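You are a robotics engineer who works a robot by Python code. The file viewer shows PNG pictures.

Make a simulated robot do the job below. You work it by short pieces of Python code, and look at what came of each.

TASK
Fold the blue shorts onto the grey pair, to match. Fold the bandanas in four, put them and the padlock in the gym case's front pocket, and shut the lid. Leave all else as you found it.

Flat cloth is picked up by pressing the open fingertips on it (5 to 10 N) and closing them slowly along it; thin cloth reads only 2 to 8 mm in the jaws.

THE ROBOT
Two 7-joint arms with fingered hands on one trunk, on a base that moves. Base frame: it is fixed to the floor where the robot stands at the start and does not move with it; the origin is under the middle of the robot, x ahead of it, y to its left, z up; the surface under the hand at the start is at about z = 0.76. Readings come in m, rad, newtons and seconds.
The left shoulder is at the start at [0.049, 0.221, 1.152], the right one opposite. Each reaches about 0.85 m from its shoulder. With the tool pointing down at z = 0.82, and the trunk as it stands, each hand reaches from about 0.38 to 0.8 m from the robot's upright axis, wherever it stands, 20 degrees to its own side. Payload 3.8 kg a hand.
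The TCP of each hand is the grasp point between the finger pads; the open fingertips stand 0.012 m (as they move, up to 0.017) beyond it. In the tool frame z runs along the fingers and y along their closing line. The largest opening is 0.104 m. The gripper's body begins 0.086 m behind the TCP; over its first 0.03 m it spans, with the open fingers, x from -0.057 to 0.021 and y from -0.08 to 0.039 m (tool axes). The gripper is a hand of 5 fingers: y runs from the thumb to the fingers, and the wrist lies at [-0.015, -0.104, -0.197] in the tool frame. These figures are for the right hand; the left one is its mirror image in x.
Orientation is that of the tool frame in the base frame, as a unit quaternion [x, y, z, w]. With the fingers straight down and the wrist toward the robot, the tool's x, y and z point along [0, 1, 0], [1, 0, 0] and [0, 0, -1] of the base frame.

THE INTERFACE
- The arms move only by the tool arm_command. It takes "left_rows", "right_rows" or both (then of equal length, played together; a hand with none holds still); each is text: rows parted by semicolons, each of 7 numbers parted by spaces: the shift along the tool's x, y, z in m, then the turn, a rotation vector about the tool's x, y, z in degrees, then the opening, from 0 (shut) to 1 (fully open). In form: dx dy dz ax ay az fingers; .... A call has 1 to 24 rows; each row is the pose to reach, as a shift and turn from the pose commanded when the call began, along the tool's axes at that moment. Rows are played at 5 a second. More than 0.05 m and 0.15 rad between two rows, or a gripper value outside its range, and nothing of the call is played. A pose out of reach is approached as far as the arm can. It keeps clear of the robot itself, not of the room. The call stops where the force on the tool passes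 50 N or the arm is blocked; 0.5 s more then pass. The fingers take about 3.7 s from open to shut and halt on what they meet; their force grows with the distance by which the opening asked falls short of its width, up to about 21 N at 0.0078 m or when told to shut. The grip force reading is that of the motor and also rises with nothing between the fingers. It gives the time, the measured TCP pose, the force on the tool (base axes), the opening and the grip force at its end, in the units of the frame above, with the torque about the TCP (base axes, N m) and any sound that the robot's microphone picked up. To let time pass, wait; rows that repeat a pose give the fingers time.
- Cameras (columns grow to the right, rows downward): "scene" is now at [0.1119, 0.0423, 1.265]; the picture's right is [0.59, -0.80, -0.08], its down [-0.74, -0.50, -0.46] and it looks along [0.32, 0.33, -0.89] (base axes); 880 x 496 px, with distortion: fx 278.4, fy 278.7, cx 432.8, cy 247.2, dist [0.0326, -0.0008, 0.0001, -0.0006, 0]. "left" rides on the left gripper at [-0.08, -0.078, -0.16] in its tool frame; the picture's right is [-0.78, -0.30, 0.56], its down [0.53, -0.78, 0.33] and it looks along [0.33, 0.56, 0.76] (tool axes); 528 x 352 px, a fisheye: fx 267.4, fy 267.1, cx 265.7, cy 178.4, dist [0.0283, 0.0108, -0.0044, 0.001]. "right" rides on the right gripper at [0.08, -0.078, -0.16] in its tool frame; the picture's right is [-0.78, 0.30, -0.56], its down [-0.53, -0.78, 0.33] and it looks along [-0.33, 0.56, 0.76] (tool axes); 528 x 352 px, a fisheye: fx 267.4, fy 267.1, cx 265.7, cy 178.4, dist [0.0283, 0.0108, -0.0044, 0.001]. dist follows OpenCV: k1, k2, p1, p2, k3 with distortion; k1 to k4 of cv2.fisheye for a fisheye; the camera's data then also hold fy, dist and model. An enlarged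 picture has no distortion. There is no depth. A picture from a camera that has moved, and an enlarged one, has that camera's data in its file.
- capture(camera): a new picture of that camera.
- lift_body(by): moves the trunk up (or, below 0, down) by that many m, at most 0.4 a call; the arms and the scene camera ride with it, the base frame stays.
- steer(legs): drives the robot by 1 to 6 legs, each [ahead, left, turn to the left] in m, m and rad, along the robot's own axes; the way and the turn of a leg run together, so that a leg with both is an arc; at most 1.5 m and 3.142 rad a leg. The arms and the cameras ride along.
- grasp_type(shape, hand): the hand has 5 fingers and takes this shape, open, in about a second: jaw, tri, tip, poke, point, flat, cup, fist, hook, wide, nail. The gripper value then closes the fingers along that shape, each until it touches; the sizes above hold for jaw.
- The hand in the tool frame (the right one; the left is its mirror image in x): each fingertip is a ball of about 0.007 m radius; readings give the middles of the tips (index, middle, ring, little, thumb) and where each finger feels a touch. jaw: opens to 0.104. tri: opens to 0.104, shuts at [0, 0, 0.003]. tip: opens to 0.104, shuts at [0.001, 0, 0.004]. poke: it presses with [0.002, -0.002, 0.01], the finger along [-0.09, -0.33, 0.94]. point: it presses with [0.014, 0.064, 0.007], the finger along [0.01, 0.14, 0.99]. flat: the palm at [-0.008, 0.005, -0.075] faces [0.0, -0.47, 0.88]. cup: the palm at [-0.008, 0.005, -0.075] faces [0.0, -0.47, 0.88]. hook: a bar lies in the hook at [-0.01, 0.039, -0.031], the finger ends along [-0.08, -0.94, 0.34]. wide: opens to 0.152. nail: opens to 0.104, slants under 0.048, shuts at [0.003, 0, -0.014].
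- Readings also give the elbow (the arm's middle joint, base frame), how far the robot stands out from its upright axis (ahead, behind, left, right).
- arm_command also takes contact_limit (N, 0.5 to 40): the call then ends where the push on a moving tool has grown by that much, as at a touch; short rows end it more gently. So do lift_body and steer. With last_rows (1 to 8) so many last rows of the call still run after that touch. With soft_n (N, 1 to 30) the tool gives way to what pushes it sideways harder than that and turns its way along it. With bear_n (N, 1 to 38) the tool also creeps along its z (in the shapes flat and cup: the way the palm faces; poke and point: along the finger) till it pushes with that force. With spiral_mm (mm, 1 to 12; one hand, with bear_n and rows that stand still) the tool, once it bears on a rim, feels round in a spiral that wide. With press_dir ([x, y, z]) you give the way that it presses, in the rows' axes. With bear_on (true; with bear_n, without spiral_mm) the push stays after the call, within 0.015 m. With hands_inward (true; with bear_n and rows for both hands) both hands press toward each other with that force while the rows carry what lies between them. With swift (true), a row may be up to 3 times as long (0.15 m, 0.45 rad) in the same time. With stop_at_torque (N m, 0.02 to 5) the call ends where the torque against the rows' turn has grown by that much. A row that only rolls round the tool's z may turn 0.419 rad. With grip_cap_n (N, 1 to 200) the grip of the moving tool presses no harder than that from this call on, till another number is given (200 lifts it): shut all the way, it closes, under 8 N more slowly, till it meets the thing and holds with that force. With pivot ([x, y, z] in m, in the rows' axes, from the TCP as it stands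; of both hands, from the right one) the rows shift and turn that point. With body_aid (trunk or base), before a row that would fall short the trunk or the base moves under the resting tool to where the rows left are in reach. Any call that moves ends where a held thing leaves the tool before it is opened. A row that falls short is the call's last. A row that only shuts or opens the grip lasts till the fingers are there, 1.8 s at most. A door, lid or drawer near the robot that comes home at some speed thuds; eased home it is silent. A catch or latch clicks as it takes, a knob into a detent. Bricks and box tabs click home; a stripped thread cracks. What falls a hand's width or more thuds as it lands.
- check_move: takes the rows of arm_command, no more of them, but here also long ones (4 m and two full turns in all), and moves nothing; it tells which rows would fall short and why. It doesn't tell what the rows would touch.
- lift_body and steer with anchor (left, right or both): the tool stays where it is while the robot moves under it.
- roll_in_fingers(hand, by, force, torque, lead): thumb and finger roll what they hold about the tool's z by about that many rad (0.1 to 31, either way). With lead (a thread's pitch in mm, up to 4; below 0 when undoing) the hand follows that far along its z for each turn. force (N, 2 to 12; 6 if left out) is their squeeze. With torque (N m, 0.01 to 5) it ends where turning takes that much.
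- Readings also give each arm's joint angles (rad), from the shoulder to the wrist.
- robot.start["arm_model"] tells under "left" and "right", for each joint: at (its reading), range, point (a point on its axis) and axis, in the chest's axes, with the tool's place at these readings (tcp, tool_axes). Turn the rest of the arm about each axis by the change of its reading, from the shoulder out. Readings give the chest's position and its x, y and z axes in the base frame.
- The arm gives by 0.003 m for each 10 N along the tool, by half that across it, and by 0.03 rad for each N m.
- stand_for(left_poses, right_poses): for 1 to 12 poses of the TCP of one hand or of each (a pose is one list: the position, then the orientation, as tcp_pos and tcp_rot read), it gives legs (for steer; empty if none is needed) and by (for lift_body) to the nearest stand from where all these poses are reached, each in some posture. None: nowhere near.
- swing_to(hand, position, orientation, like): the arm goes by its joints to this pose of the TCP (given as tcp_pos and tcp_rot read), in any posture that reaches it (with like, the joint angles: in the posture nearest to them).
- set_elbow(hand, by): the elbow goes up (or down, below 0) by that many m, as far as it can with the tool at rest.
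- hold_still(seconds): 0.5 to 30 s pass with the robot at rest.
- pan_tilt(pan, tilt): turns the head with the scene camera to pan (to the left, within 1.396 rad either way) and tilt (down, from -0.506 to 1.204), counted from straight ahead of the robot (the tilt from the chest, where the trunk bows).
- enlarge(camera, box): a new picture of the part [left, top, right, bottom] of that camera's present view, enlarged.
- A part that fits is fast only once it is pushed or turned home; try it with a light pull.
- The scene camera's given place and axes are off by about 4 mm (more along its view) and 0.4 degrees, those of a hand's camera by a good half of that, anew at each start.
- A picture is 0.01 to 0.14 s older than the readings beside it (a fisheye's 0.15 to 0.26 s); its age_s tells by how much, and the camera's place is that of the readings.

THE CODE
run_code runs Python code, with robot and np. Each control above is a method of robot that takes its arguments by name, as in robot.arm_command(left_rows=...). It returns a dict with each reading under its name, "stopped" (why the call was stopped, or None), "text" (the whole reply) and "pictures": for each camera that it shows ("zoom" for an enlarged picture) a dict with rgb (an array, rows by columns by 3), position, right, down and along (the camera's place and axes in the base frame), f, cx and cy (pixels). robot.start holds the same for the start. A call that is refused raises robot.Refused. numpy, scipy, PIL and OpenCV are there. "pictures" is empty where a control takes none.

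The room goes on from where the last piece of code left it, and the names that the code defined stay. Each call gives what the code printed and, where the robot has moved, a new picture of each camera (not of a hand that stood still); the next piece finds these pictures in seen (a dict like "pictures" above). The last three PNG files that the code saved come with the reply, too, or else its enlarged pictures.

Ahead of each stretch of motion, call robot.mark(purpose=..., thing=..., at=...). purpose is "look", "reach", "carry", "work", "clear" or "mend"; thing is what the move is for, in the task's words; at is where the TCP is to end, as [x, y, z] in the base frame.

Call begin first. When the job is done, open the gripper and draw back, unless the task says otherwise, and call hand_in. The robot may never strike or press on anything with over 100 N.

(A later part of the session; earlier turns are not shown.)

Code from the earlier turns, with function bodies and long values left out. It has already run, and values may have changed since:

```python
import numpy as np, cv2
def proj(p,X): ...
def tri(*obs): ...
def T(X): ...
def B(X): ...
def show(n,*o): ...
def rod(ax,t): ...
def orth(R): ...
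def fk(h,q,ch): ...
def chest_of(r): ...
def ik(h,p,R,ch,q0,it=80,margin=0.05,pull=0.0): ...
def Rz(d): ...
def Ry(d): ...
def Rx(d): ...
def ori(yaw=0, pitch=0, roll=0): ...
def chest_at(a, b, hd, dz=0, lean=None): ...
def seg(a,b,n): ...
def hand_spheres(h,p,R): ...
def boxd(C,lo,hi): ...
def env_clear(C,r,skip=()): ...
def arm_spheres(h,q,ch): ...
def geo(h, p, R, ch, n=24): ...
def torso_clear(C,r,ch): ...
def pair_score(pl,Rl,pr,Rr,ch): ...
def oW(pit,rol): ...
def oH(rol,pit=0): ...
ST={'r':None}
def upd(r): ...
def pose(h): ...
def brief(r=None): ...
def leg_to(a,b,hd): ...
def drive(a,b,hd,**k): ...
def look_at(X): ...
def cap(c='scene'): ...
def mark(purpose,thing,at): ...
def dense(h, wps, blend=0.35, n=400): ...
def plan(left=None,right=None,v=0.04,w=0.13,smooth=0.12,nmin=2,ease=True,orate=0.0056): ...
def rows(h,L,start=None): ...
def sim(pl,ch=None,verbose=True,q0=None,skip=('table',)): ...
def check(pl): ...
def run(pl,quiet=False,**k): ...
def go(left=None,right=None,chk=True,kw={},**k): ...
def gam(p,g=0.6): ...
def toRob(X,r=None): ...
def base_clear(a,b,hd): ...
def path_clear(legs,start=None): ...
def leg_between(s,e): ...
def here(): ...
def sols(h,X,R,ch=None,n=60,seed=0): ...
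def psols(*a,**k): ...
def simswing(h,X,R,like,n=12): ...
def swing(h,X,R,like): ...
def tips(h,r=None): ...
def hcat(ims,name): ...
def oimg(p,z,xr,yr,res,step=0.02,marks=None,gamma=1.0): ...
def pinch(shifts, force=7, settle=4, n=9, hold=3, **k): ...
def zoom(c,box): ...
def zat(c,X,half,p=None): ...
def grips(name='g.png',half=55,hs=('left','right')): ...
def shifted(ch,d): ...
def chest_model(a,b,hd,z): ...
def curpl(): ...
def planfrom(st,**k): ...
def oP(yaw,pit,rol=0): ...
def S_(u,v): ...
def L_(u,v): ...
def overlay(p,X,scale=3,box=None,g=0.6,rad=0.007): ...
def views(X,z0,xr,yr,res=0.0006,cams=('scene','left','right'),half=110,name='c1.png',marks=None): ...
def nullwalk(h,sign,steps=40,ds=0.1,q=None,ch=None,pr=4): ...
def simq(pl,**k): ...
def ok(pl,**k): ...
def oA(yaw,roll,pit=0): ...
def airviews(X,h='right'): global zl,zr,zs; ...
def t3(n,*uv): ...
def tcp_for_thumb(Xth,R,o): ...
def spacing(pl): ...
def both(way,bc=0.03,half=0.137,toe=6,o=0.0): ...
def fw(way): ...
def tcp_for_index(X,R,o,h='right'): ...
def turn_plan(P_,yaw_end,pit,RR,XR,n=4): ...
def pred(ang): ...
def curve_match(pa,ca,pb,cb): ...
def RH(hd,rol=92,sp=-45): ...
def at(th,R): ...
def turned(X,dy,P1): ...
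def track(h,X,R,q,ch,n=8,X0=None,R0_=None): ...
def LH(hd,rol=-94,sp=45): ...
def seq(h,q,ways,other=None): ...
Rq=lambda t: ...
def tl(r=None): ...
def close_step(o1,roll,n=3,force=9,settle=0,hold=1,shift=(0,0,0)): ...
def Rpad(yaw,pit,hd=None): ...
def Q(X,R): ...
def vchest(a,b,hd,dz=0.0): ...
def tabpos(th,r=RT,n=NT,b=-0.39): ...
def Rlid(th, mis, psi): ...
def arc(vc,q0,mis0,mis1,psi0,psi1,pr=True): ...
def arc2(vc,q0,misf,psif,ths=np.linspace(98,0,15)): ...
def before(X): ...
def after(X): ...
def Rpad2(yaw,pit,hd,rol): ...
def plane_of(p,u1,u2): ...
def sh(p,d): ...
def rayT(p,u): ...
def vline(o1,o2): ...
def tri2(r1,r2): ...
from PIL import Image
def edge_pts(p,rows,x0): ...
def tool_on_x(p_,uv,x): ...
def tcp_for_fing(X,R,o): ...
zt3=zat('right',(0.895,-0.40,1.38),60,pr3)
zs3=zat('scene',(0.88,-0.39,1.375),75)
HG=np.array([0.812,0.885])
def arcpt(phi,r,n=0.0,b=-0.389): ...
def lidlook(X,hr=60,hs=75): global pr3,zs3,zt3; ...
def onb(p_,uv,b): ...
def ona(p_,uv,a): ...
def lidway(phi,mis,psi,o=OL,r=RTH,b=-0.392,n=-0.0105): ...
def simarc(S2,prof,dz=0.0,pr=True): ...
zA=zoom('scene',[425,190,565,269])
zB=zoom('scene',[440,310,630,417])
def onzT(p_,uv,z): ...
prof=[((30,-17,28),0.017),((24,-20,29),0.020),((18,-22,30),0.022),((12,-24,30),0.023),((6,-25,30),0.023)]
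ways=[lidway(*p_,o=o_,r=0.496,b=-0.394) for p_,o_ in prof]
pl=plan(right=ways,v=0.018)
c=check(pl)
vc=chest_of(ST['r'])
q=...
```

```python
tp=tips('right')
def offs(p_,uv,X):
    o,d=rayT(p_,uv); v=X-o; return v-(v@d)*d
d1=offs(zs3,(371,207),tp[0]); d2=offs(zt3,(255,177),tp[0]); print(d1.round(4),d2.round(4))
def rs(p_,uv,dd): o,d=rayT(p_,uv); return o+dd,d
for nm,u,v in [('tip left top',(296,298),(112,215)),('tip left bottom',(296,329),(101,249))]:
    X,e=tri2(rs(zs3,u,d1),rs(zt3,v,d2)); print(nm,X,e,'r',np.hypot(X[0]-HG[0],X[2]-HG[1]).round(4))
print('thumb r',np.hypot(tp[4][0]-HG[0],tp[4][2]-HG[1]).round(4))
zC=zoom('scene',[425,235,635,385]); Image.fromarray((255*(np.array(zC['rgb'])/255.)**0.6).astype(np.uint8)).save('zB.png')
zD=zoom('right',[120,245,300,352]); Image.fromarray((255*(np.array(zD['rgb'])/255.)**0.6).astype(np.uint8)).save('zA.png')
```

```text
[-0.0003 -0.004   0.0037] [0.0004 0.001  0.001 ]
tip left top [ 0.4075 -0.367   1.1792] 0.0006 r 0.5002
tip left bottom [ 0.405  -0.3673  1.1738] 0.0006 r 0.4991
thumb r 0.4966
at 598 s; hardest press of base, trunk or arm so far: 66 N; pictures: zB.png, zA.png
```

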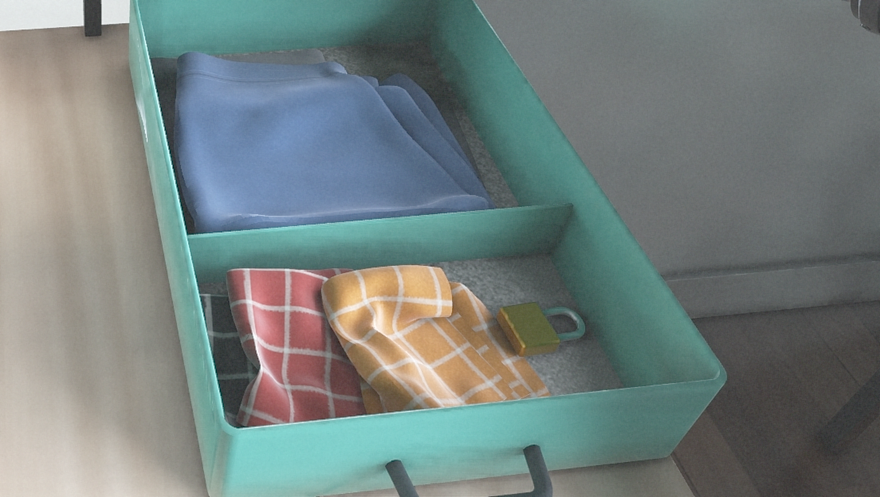

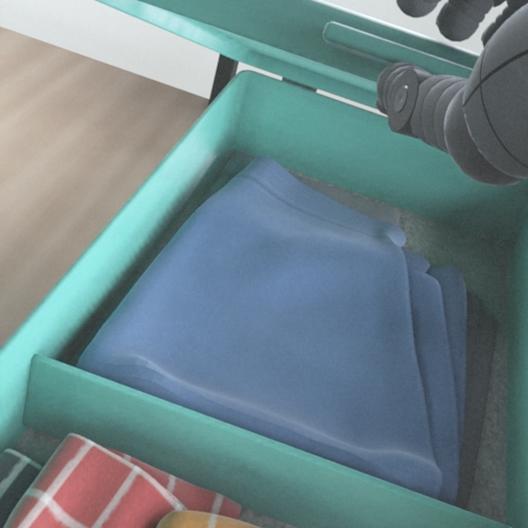

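```python
ways=[lidway(*p_,o=o_,r=0.4942,b=-0.394) for p_,o_ in prof]
pl=plan(right=ways,v=0.018); c=check(pl)
mark('work','gym case lid',ways[-1][0])
r=run(pl)
tl(); print(tips('right').round(4))
lidlook(T(pose('right')[0]),hr=70,hs=50)
```

```text
check: every row is in reach
t 602.2 stopped: None
  left T [0.4222 0.1036 0.8961] z [ 0.37 -0.08 -0.93] y [ 0.82 -0.44  0.36] F [ 0.1  0.9 -0.1] open 0.0414 grip 0.0 elbow [0.06 0.38 1.21] q [-0.14  1.34 -0.51  2.03 -0.26 -0.4   1.38]
  right T [ 0.3272 -0.3964  0.9434] z [ 0.74  0.5  -0.44] y [0.51 0.   0.86] F [-0.9 -2.4 -3.6] open 0.0232 grip 0.0 elbow [-0.15 -0.54  1.09] q [-0.15  0.89 -0.44  1.68  0.35  0.64  0.63]
  robot T [-0.068 -0.107] hd -12.2 chest z 1.29 lean 1.5
  > right_touch: [-, -, -, -, [-0.0003, -0.015, -0.0001]]
  > right joints allow a turn about the tool's z of: [1.222, -4.189]
  > hardest press of base, trunk or arm so far: 66 N
  > stops so far: 3
   F [-0.9 -2.4 -3.6] M [-0.058 -0.027  0.19 ] ['right_touch: [-, -, -, -, [-0.0003, -0.015, -0.0001]]']
[[ 0.3376 -0.3891  0.9589]
 [ 0.3434 -0.4037  0.955 ]
 [ 0.3488 -0.4205  0.9524]
 [ 0.3463 -0.4394  0.9556]
 [ 0.3198 -0.3962  0.9247]]
at 602 s; hardest press of base, trunk or arm so far: 66 N; pictures: scene, right, zt2.png, zs2.png
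```

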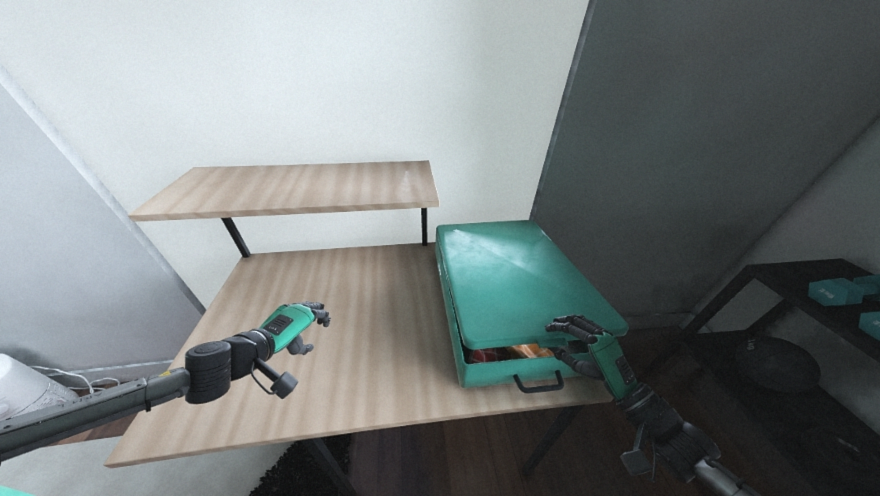

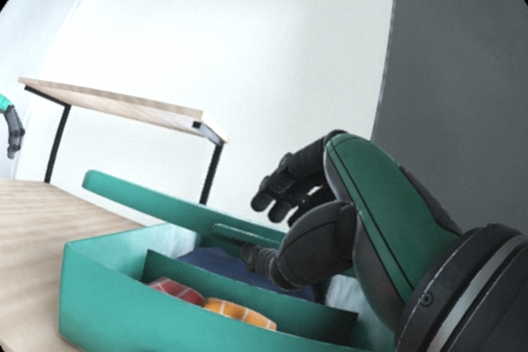

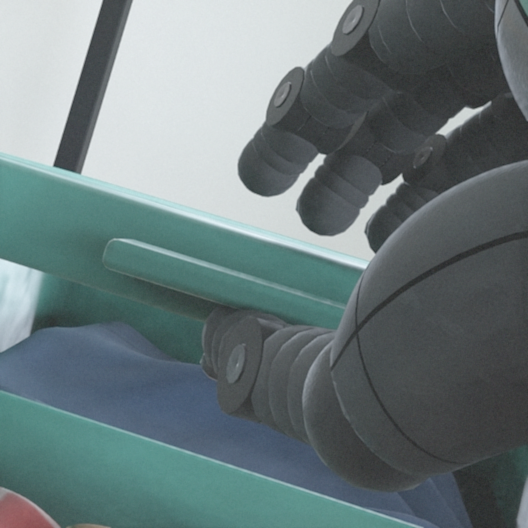

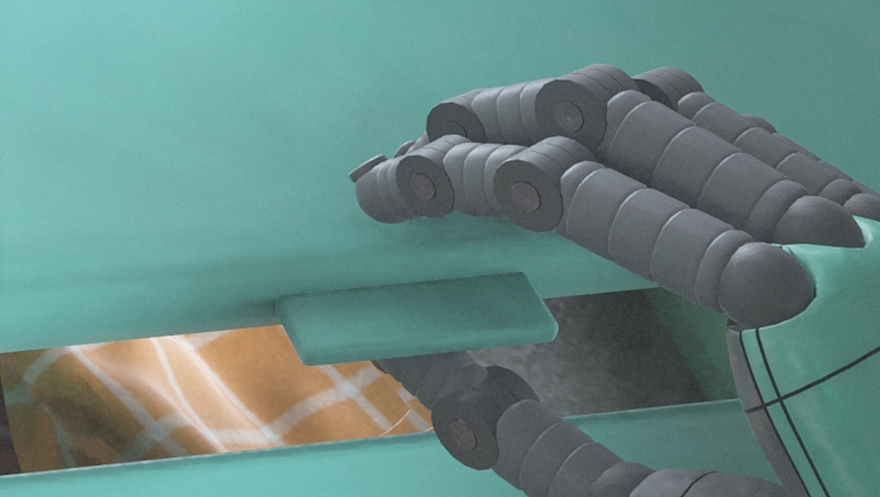

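```python
tp=tips('right')
d1=offs(zs3,(386,194),tp[0]); d2=offs(zt3,(263,170),tp[0]); print(d1.round(4),d2.round(4))
for nm,u,v in [('tip left top',(303,356),(116,239))]:
    X,e=tri2(rs(zs3,u,d1),rs(zt3,v,d2)); print(nm,X,e)
zt_=X[2]
def onz2(r_,z): o,d=r_; return o+d*(z-o[2])/d[2]
print('tab tip',[onz2(rs(zs3,u,d1),zt_).round(4) for u in [(303,356),(553,330)]],'base',[onz2(rs(zs3,u,d1),zt_-0.001).round(4) for u in [(279,299),(522,273)]])
print('nail',onz2(rs(zs3,(374,363),d1),tp[4][2]-0.007).round(4),'thumb',tp[4].round(4), proj(zs3,B(tp[4]-d1)).round(0))
for z in (0.875,0.88,0.885): print('rim',z,[onz2(rs(zs3,u,d1),z).round(4) for u in [(100,466),(400,434),(700,402)]])
# rim from the hand camera, for height
for u in [(100,243),(150,287)]: pass
print('lid lower edge',[onz2(rs(zs3,u,d1),zt_-0.013).round(4) for u in [(100,343),(600,293)]])
```

```text
[ 0.0012 -0.0058  0.004 ] [0.     0.     0.0006]
tip left top [ 0.3137 -0.3664  0.9375] 0.0035
tab tip [array([ 0.3127, -0.3646,  0.9375]), array([ 0.313 , -0.4231,  0.9375])] base [array([ 0.3277, -0.3654,  0.9365]), array([ 0.3283, -0.4235,  0.9365])]
nail [ 0.3204 -0.3896  0.9177] thumb [ 0.3198 -0.3962  0.9247] [410. 346.]
rim 0.875 [array([ 0.325, -0.334,  0.875]), array([ 0.3253, -0.4096,  0.875 ]), array([ 0.3256, -0.4868,  0.875 ])]
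rim 0.88 [array([ 0.3224, -0.3322,  0.88  ]), array([ 0.3227, -0.4071,  0.88  ]), array([ 0.323 , -0.4836,  0.88  ])]
rim 0.885 [array([ 0.3198, -0.3303,  0.885 ]), array([ 0.3201, -0.4046,  0.885 ]), array([ 0.3203, -0.4804,  0.885 ])]
lid lower edge [array([ 0.3282, -0.3258,  0.9245]), array([ 0.3284, -0.4463,  0.9245])]
at 602 s; hardest press of base, trunk or arm so far: 66 N; pictures: none, as the robot has not moved
```

```python
zE=zoom('right',[55,160,215,320]); zF=zoom('scene',[445,325,545,381])
Image.fromarray((255*(np.array(zE['rgb'])/255.)**0.7).astype(np.uint8)).resize((1056,1056),Image.LANCZOS).save('zA.png')
Image.fromarray((255*(np.array(zF['rgb'])/255.)**0.7).astype(np.uint8)).save('zB.png')
print(zE['rgb'].shape,zF['rgb'].shape)
```

```text
(528, 528, 3) (497, 880, 3)
at 602 s; hardest press of base, trunk or arm so far: 66 N; pictures: zA.png, zB.png
```

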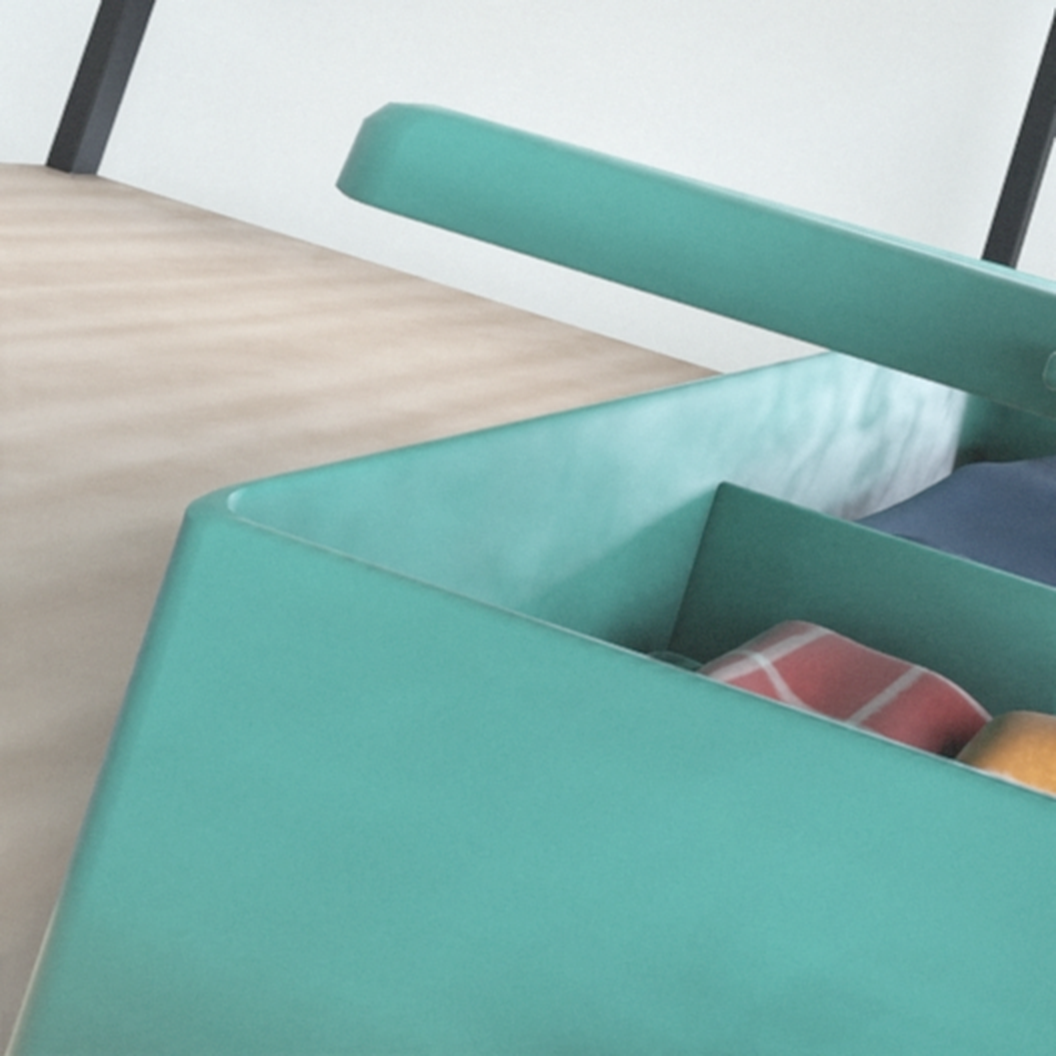

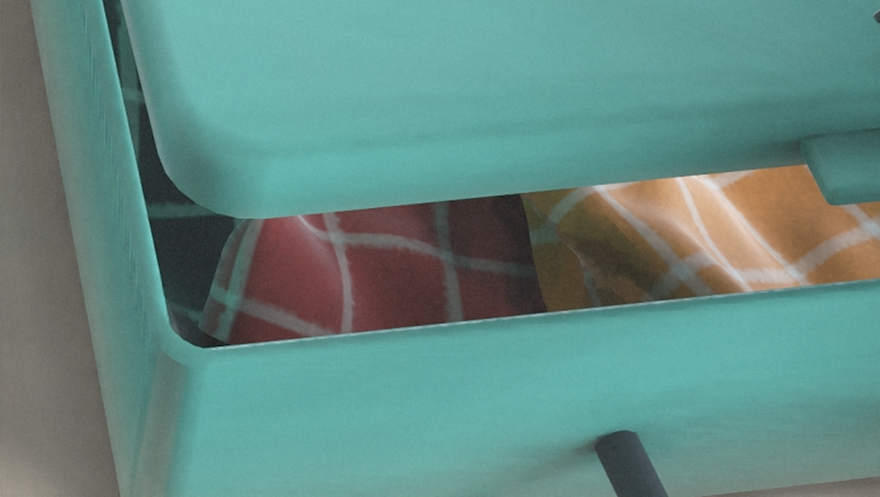

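```python
def az_line(r_):  # ray projected in the a-z plane
    o,d=r_; return o[[0,2]],d[[0,2]]/np.linalg.norm(d[[0,2]])
def edge(r1,r2):
    (p,d),(q,e)=az_line(r1),az_line(r2); t=np.linalg.solve(np.c_[d,-e],q-p); return (p+t[0]*d).round(4)
print('rim',[edge(rs(zF,u,d1),rs(zE,v,d2)) for u,v in [((400,329),(250,304)),((800,286),(500,389))]])
print('lid lower',[edge(rs(zF,u,d1),rs(zE,v,d2)) for u,v in [((400,204),(300,139)),((750,170),(500,200))]])
print('tab tip top',edge(rs(zs3,(400,347),d1),rs(zt3,(200,263),d2)),'tab tip bottom',edge(rs(zs3,(400,357),d1),rs(zt3,(190,291),d2)))
```

```text
rim [array([0.3307, 0.8638]), array([0.3295, 0.8671])]
lid lower [array([0.3296, 0.9226]), array([0.3279, 0.9253])]
tab tip top [0.3113 0.9397] tab tip bottom [0.3122 0.9339]
at 602 s; hardest press of base, trunk or arm so far: 66 N; pictures: none, as the robot has not moved
```

```python
def thw(X,pit,o): 
    R=Rlid(0,pit-90,30); return tcp_for_thumb(X,R,o),R,o
ways=[thw((0.3165,-0.395,0.900),61,0.026),thw((0.3140,-0.395,0.878),63,0.030),thw((0.3130,-0.395,0.858),64,0.038)]
pl=plan(right=ways,v=0.005); c=check(pl); print(len(pl['right']))
mark('work','gym case lid',ways[-1][0])
r=run(pl,contact_limit=8)
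tl(); print(tips('right').round(4)); print([l for l in r['text'].split('\n') if any(k in l for k in ('sound','heard','click','thud'))])
lidlook(T(pose('right')[0]),hr=80,hs=60)
```

```text
check: every row is in reach
15
t 605.4 stopped: None
  left T [0.4223 0.1038 0.8959] z [ 0.37 -0.08 -0.93] y [ 0.82 -0.44  0.36] F [0.  0.5 0. ] open 0.0414 grip 0.1 elbow [0.06 0.38 1.21] q [-0.14  1.34 -0.51  2.03 -0.26 -0.4   1.38]
  right T [ 0.322  -0.3962  0.8845] z [ 0.78  0.5  -0.38] y [ 0.44 -0.01  0.9 ] F [ 0.7 -1.4 -0.2] open 0.037 grip 0.2 elbow [-0.13 -0.51  1.06] q [-0.06  0.74 -0.53  1.38  0.26  0.88  0.6 ]
  robot T [-0.069 -0.107] hd -12.2 chest z 1.29 lean 1.5
  > right joints allow a turn about the tool's z of: [1.396, -3.84]
  > hardest press of base, trunk or arm so far: 66 N
  > stops so far: 3
   F [ 0.7 -1.4 -0.2] M [-0.053 -0.048  0.21 ] []
[[ 0.334  -0.3896  0.9079]
 [ 0.3417 -0.4035  0.903 ]
 [ 0.3462 -0.4215  0.9016]
 [ 0.3431 -0.439   0.9049]
 [ 0.3129 -0.3948  0.8603]]
[]
at 605 s; hardest press of base, trunk or arm so far: 66 N; pictures: scene, right, zt2.png, zs2.png
```

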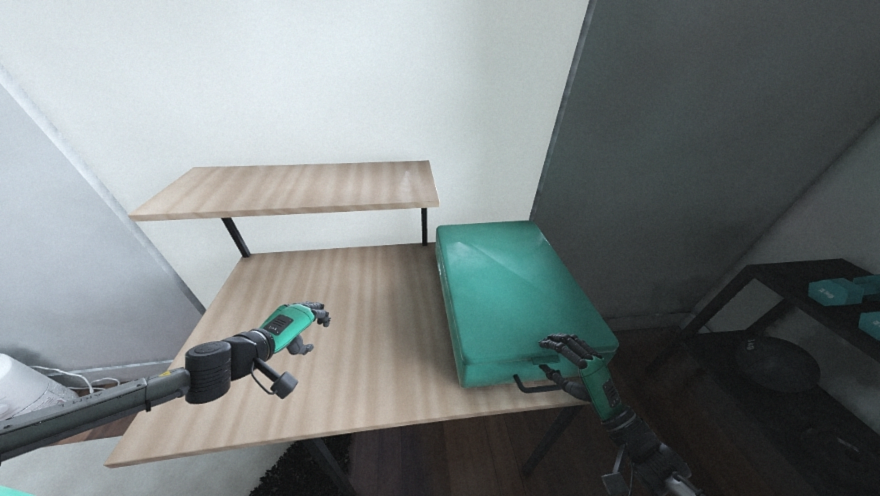

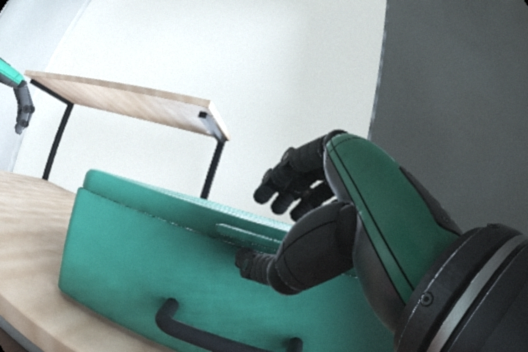

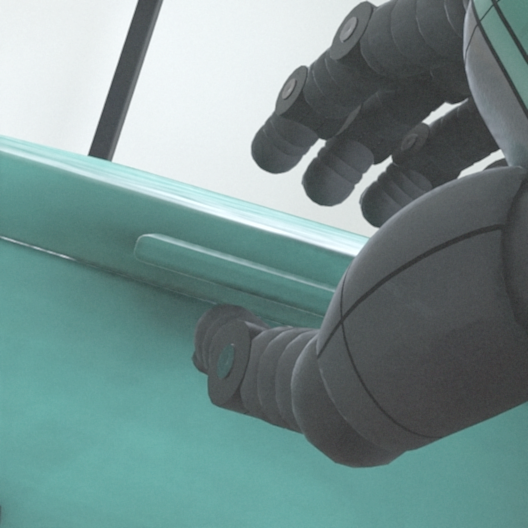

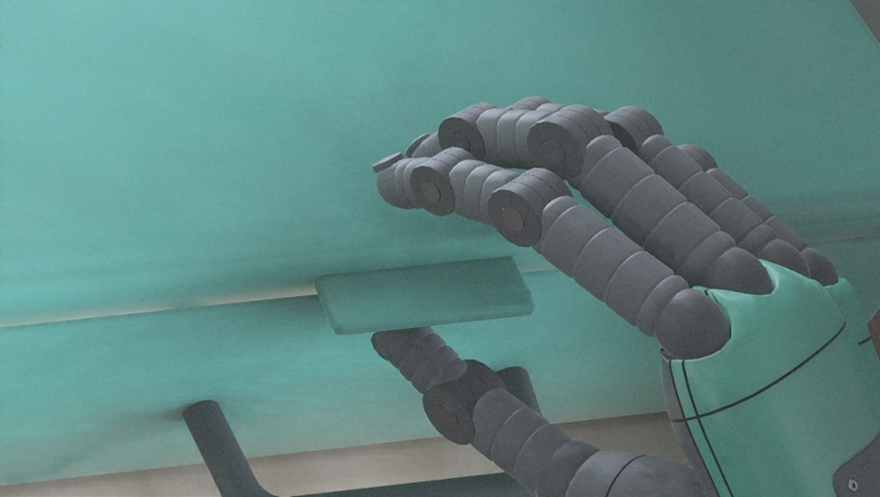

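```python
zE=zoom('right',[55,150,175,270]); zF=zoom('scene',[425,215,635,395]); pL=cap('left')
print(proj(pL,B((0.33,-0.22,0.87))),proj(pL,B((0.8,-0.22,0.87))))
zG=zoom('left',[270,0,528,150])
Image.fromarray((255*(np.array(zE['rgb'])/255.)**0.8).astype(np.uint8)).resize((900,900),Image.LANCZOS).save('zA.png')
Image.fromarray((255*(np.array(zF['rgb'])/255.)**0.7).astype(np.uint8)).save('zB.png')
Image.fromarray(np.array(zG['rgb']).astype(np.uint8)).save('zt2.png')
```

```text
[536.878  -17.4896] [299.2303  37.1416]
at 605 s; hardest press of base, trunk or arm so far: 66 N; pictures: zA.png, zB.png, zt2.png
```

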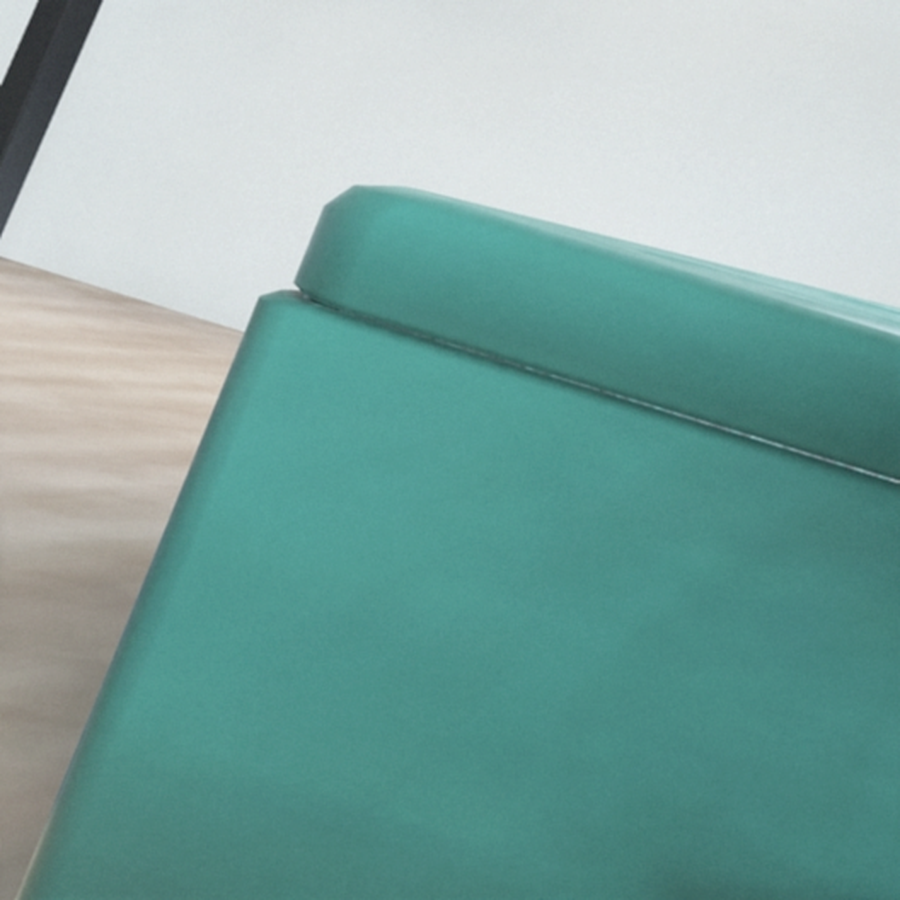

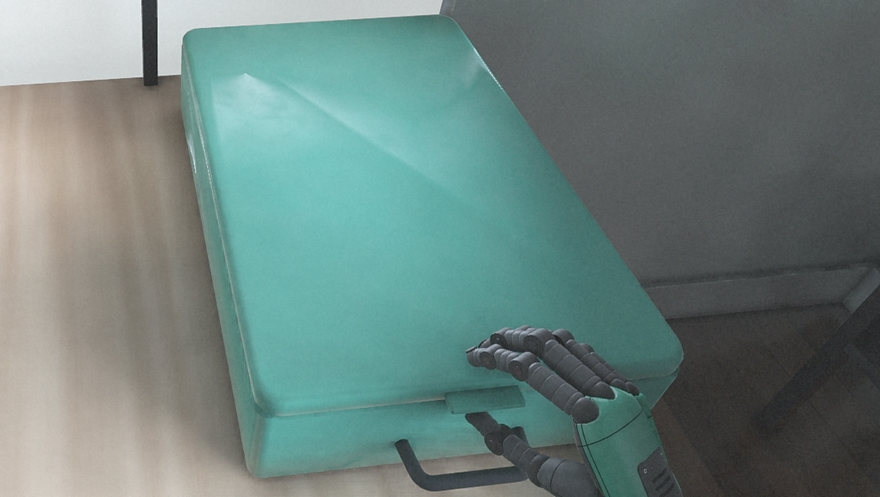

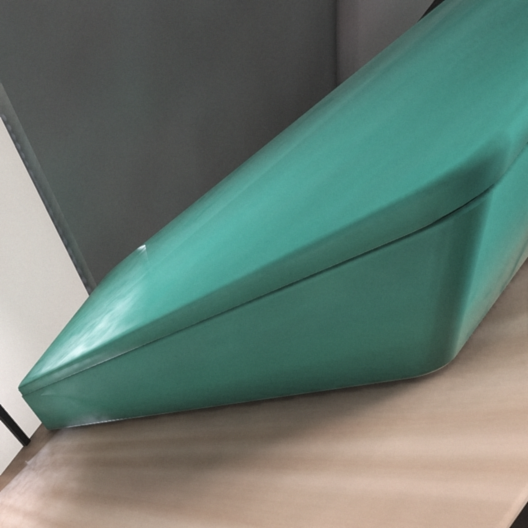

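```python
R=Rlid(0,64-90,30)
ways=[((0.285,-0.410,0.888),R,0.045),((0.205,-0.450,0.925),R,0.08)]
pl=plan(right=ways,v=0.02); c=check(pl); print(len(pl['right']))
mark('clear','gym case lid',ways[-1][0])
if c:
    r=run(pl); tl(); print([l for l in r['text'].split('\n') if any(k in l for k in ('sound','heard','click','thud'))])
```

```text
check: every row is in reach
11
t 607.9 stopped: None
  left T [0.422  0.1037 0.896 ] z [ 0.37 -0.08 -0.93] y [ 0.82 -0.44  0.36] F [-0.   0.3  0.1] open 0.0414 grip 0.1 elbow [0.06 0.38 1.21] q [-0.14  1.34 -0.51  2.03 -0.26 -0.4   1.38]
  right T [ 0.2044 -0.4502  0.9244] z [ 0.78  0.5  -0.38] y [0.44 0.   0.9 ] F [ 0.7 -1.3  0. ] open 0.0794 grip 0.1 elbow [-0.22 -0.55  1.14] q [-0.57  1.01 -0.24  1.64  0.41  1.04  0.54]
  robot T [-0.069 -0.107] hd -12.2 chest z 1.2904 lean 1.5
  > right joints allow a turn about the tool's z of: [1.222, -4.538]
  > hardest press of base, trunk or arm so far: 66 N
  > stops so far: 3
   F [ 0.7 -1.3  0. ] M [-0.068 -0.024  0.2  ] []
[]
at 608 s; hardest press of base, trunk or arm so far: 66 N; pictures: scene, right
```

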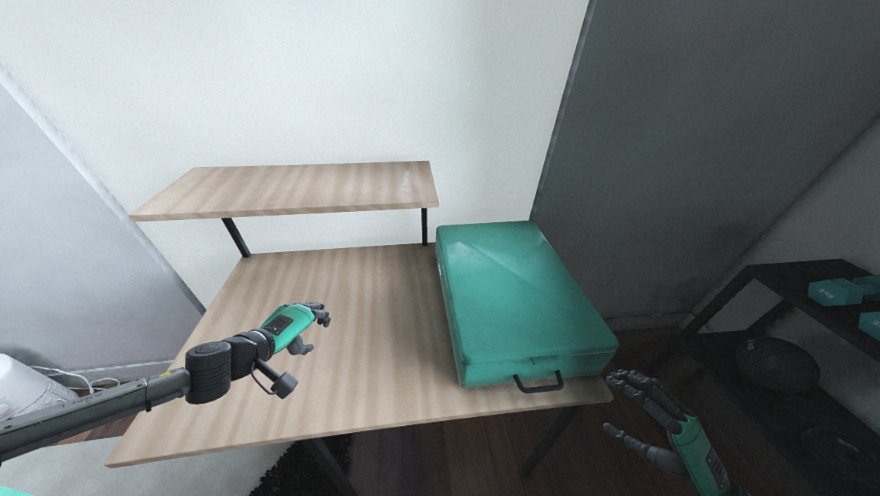

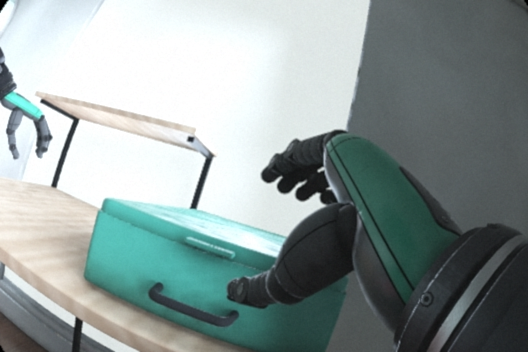

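Request:
hand_in()

```text
Handed in.
```

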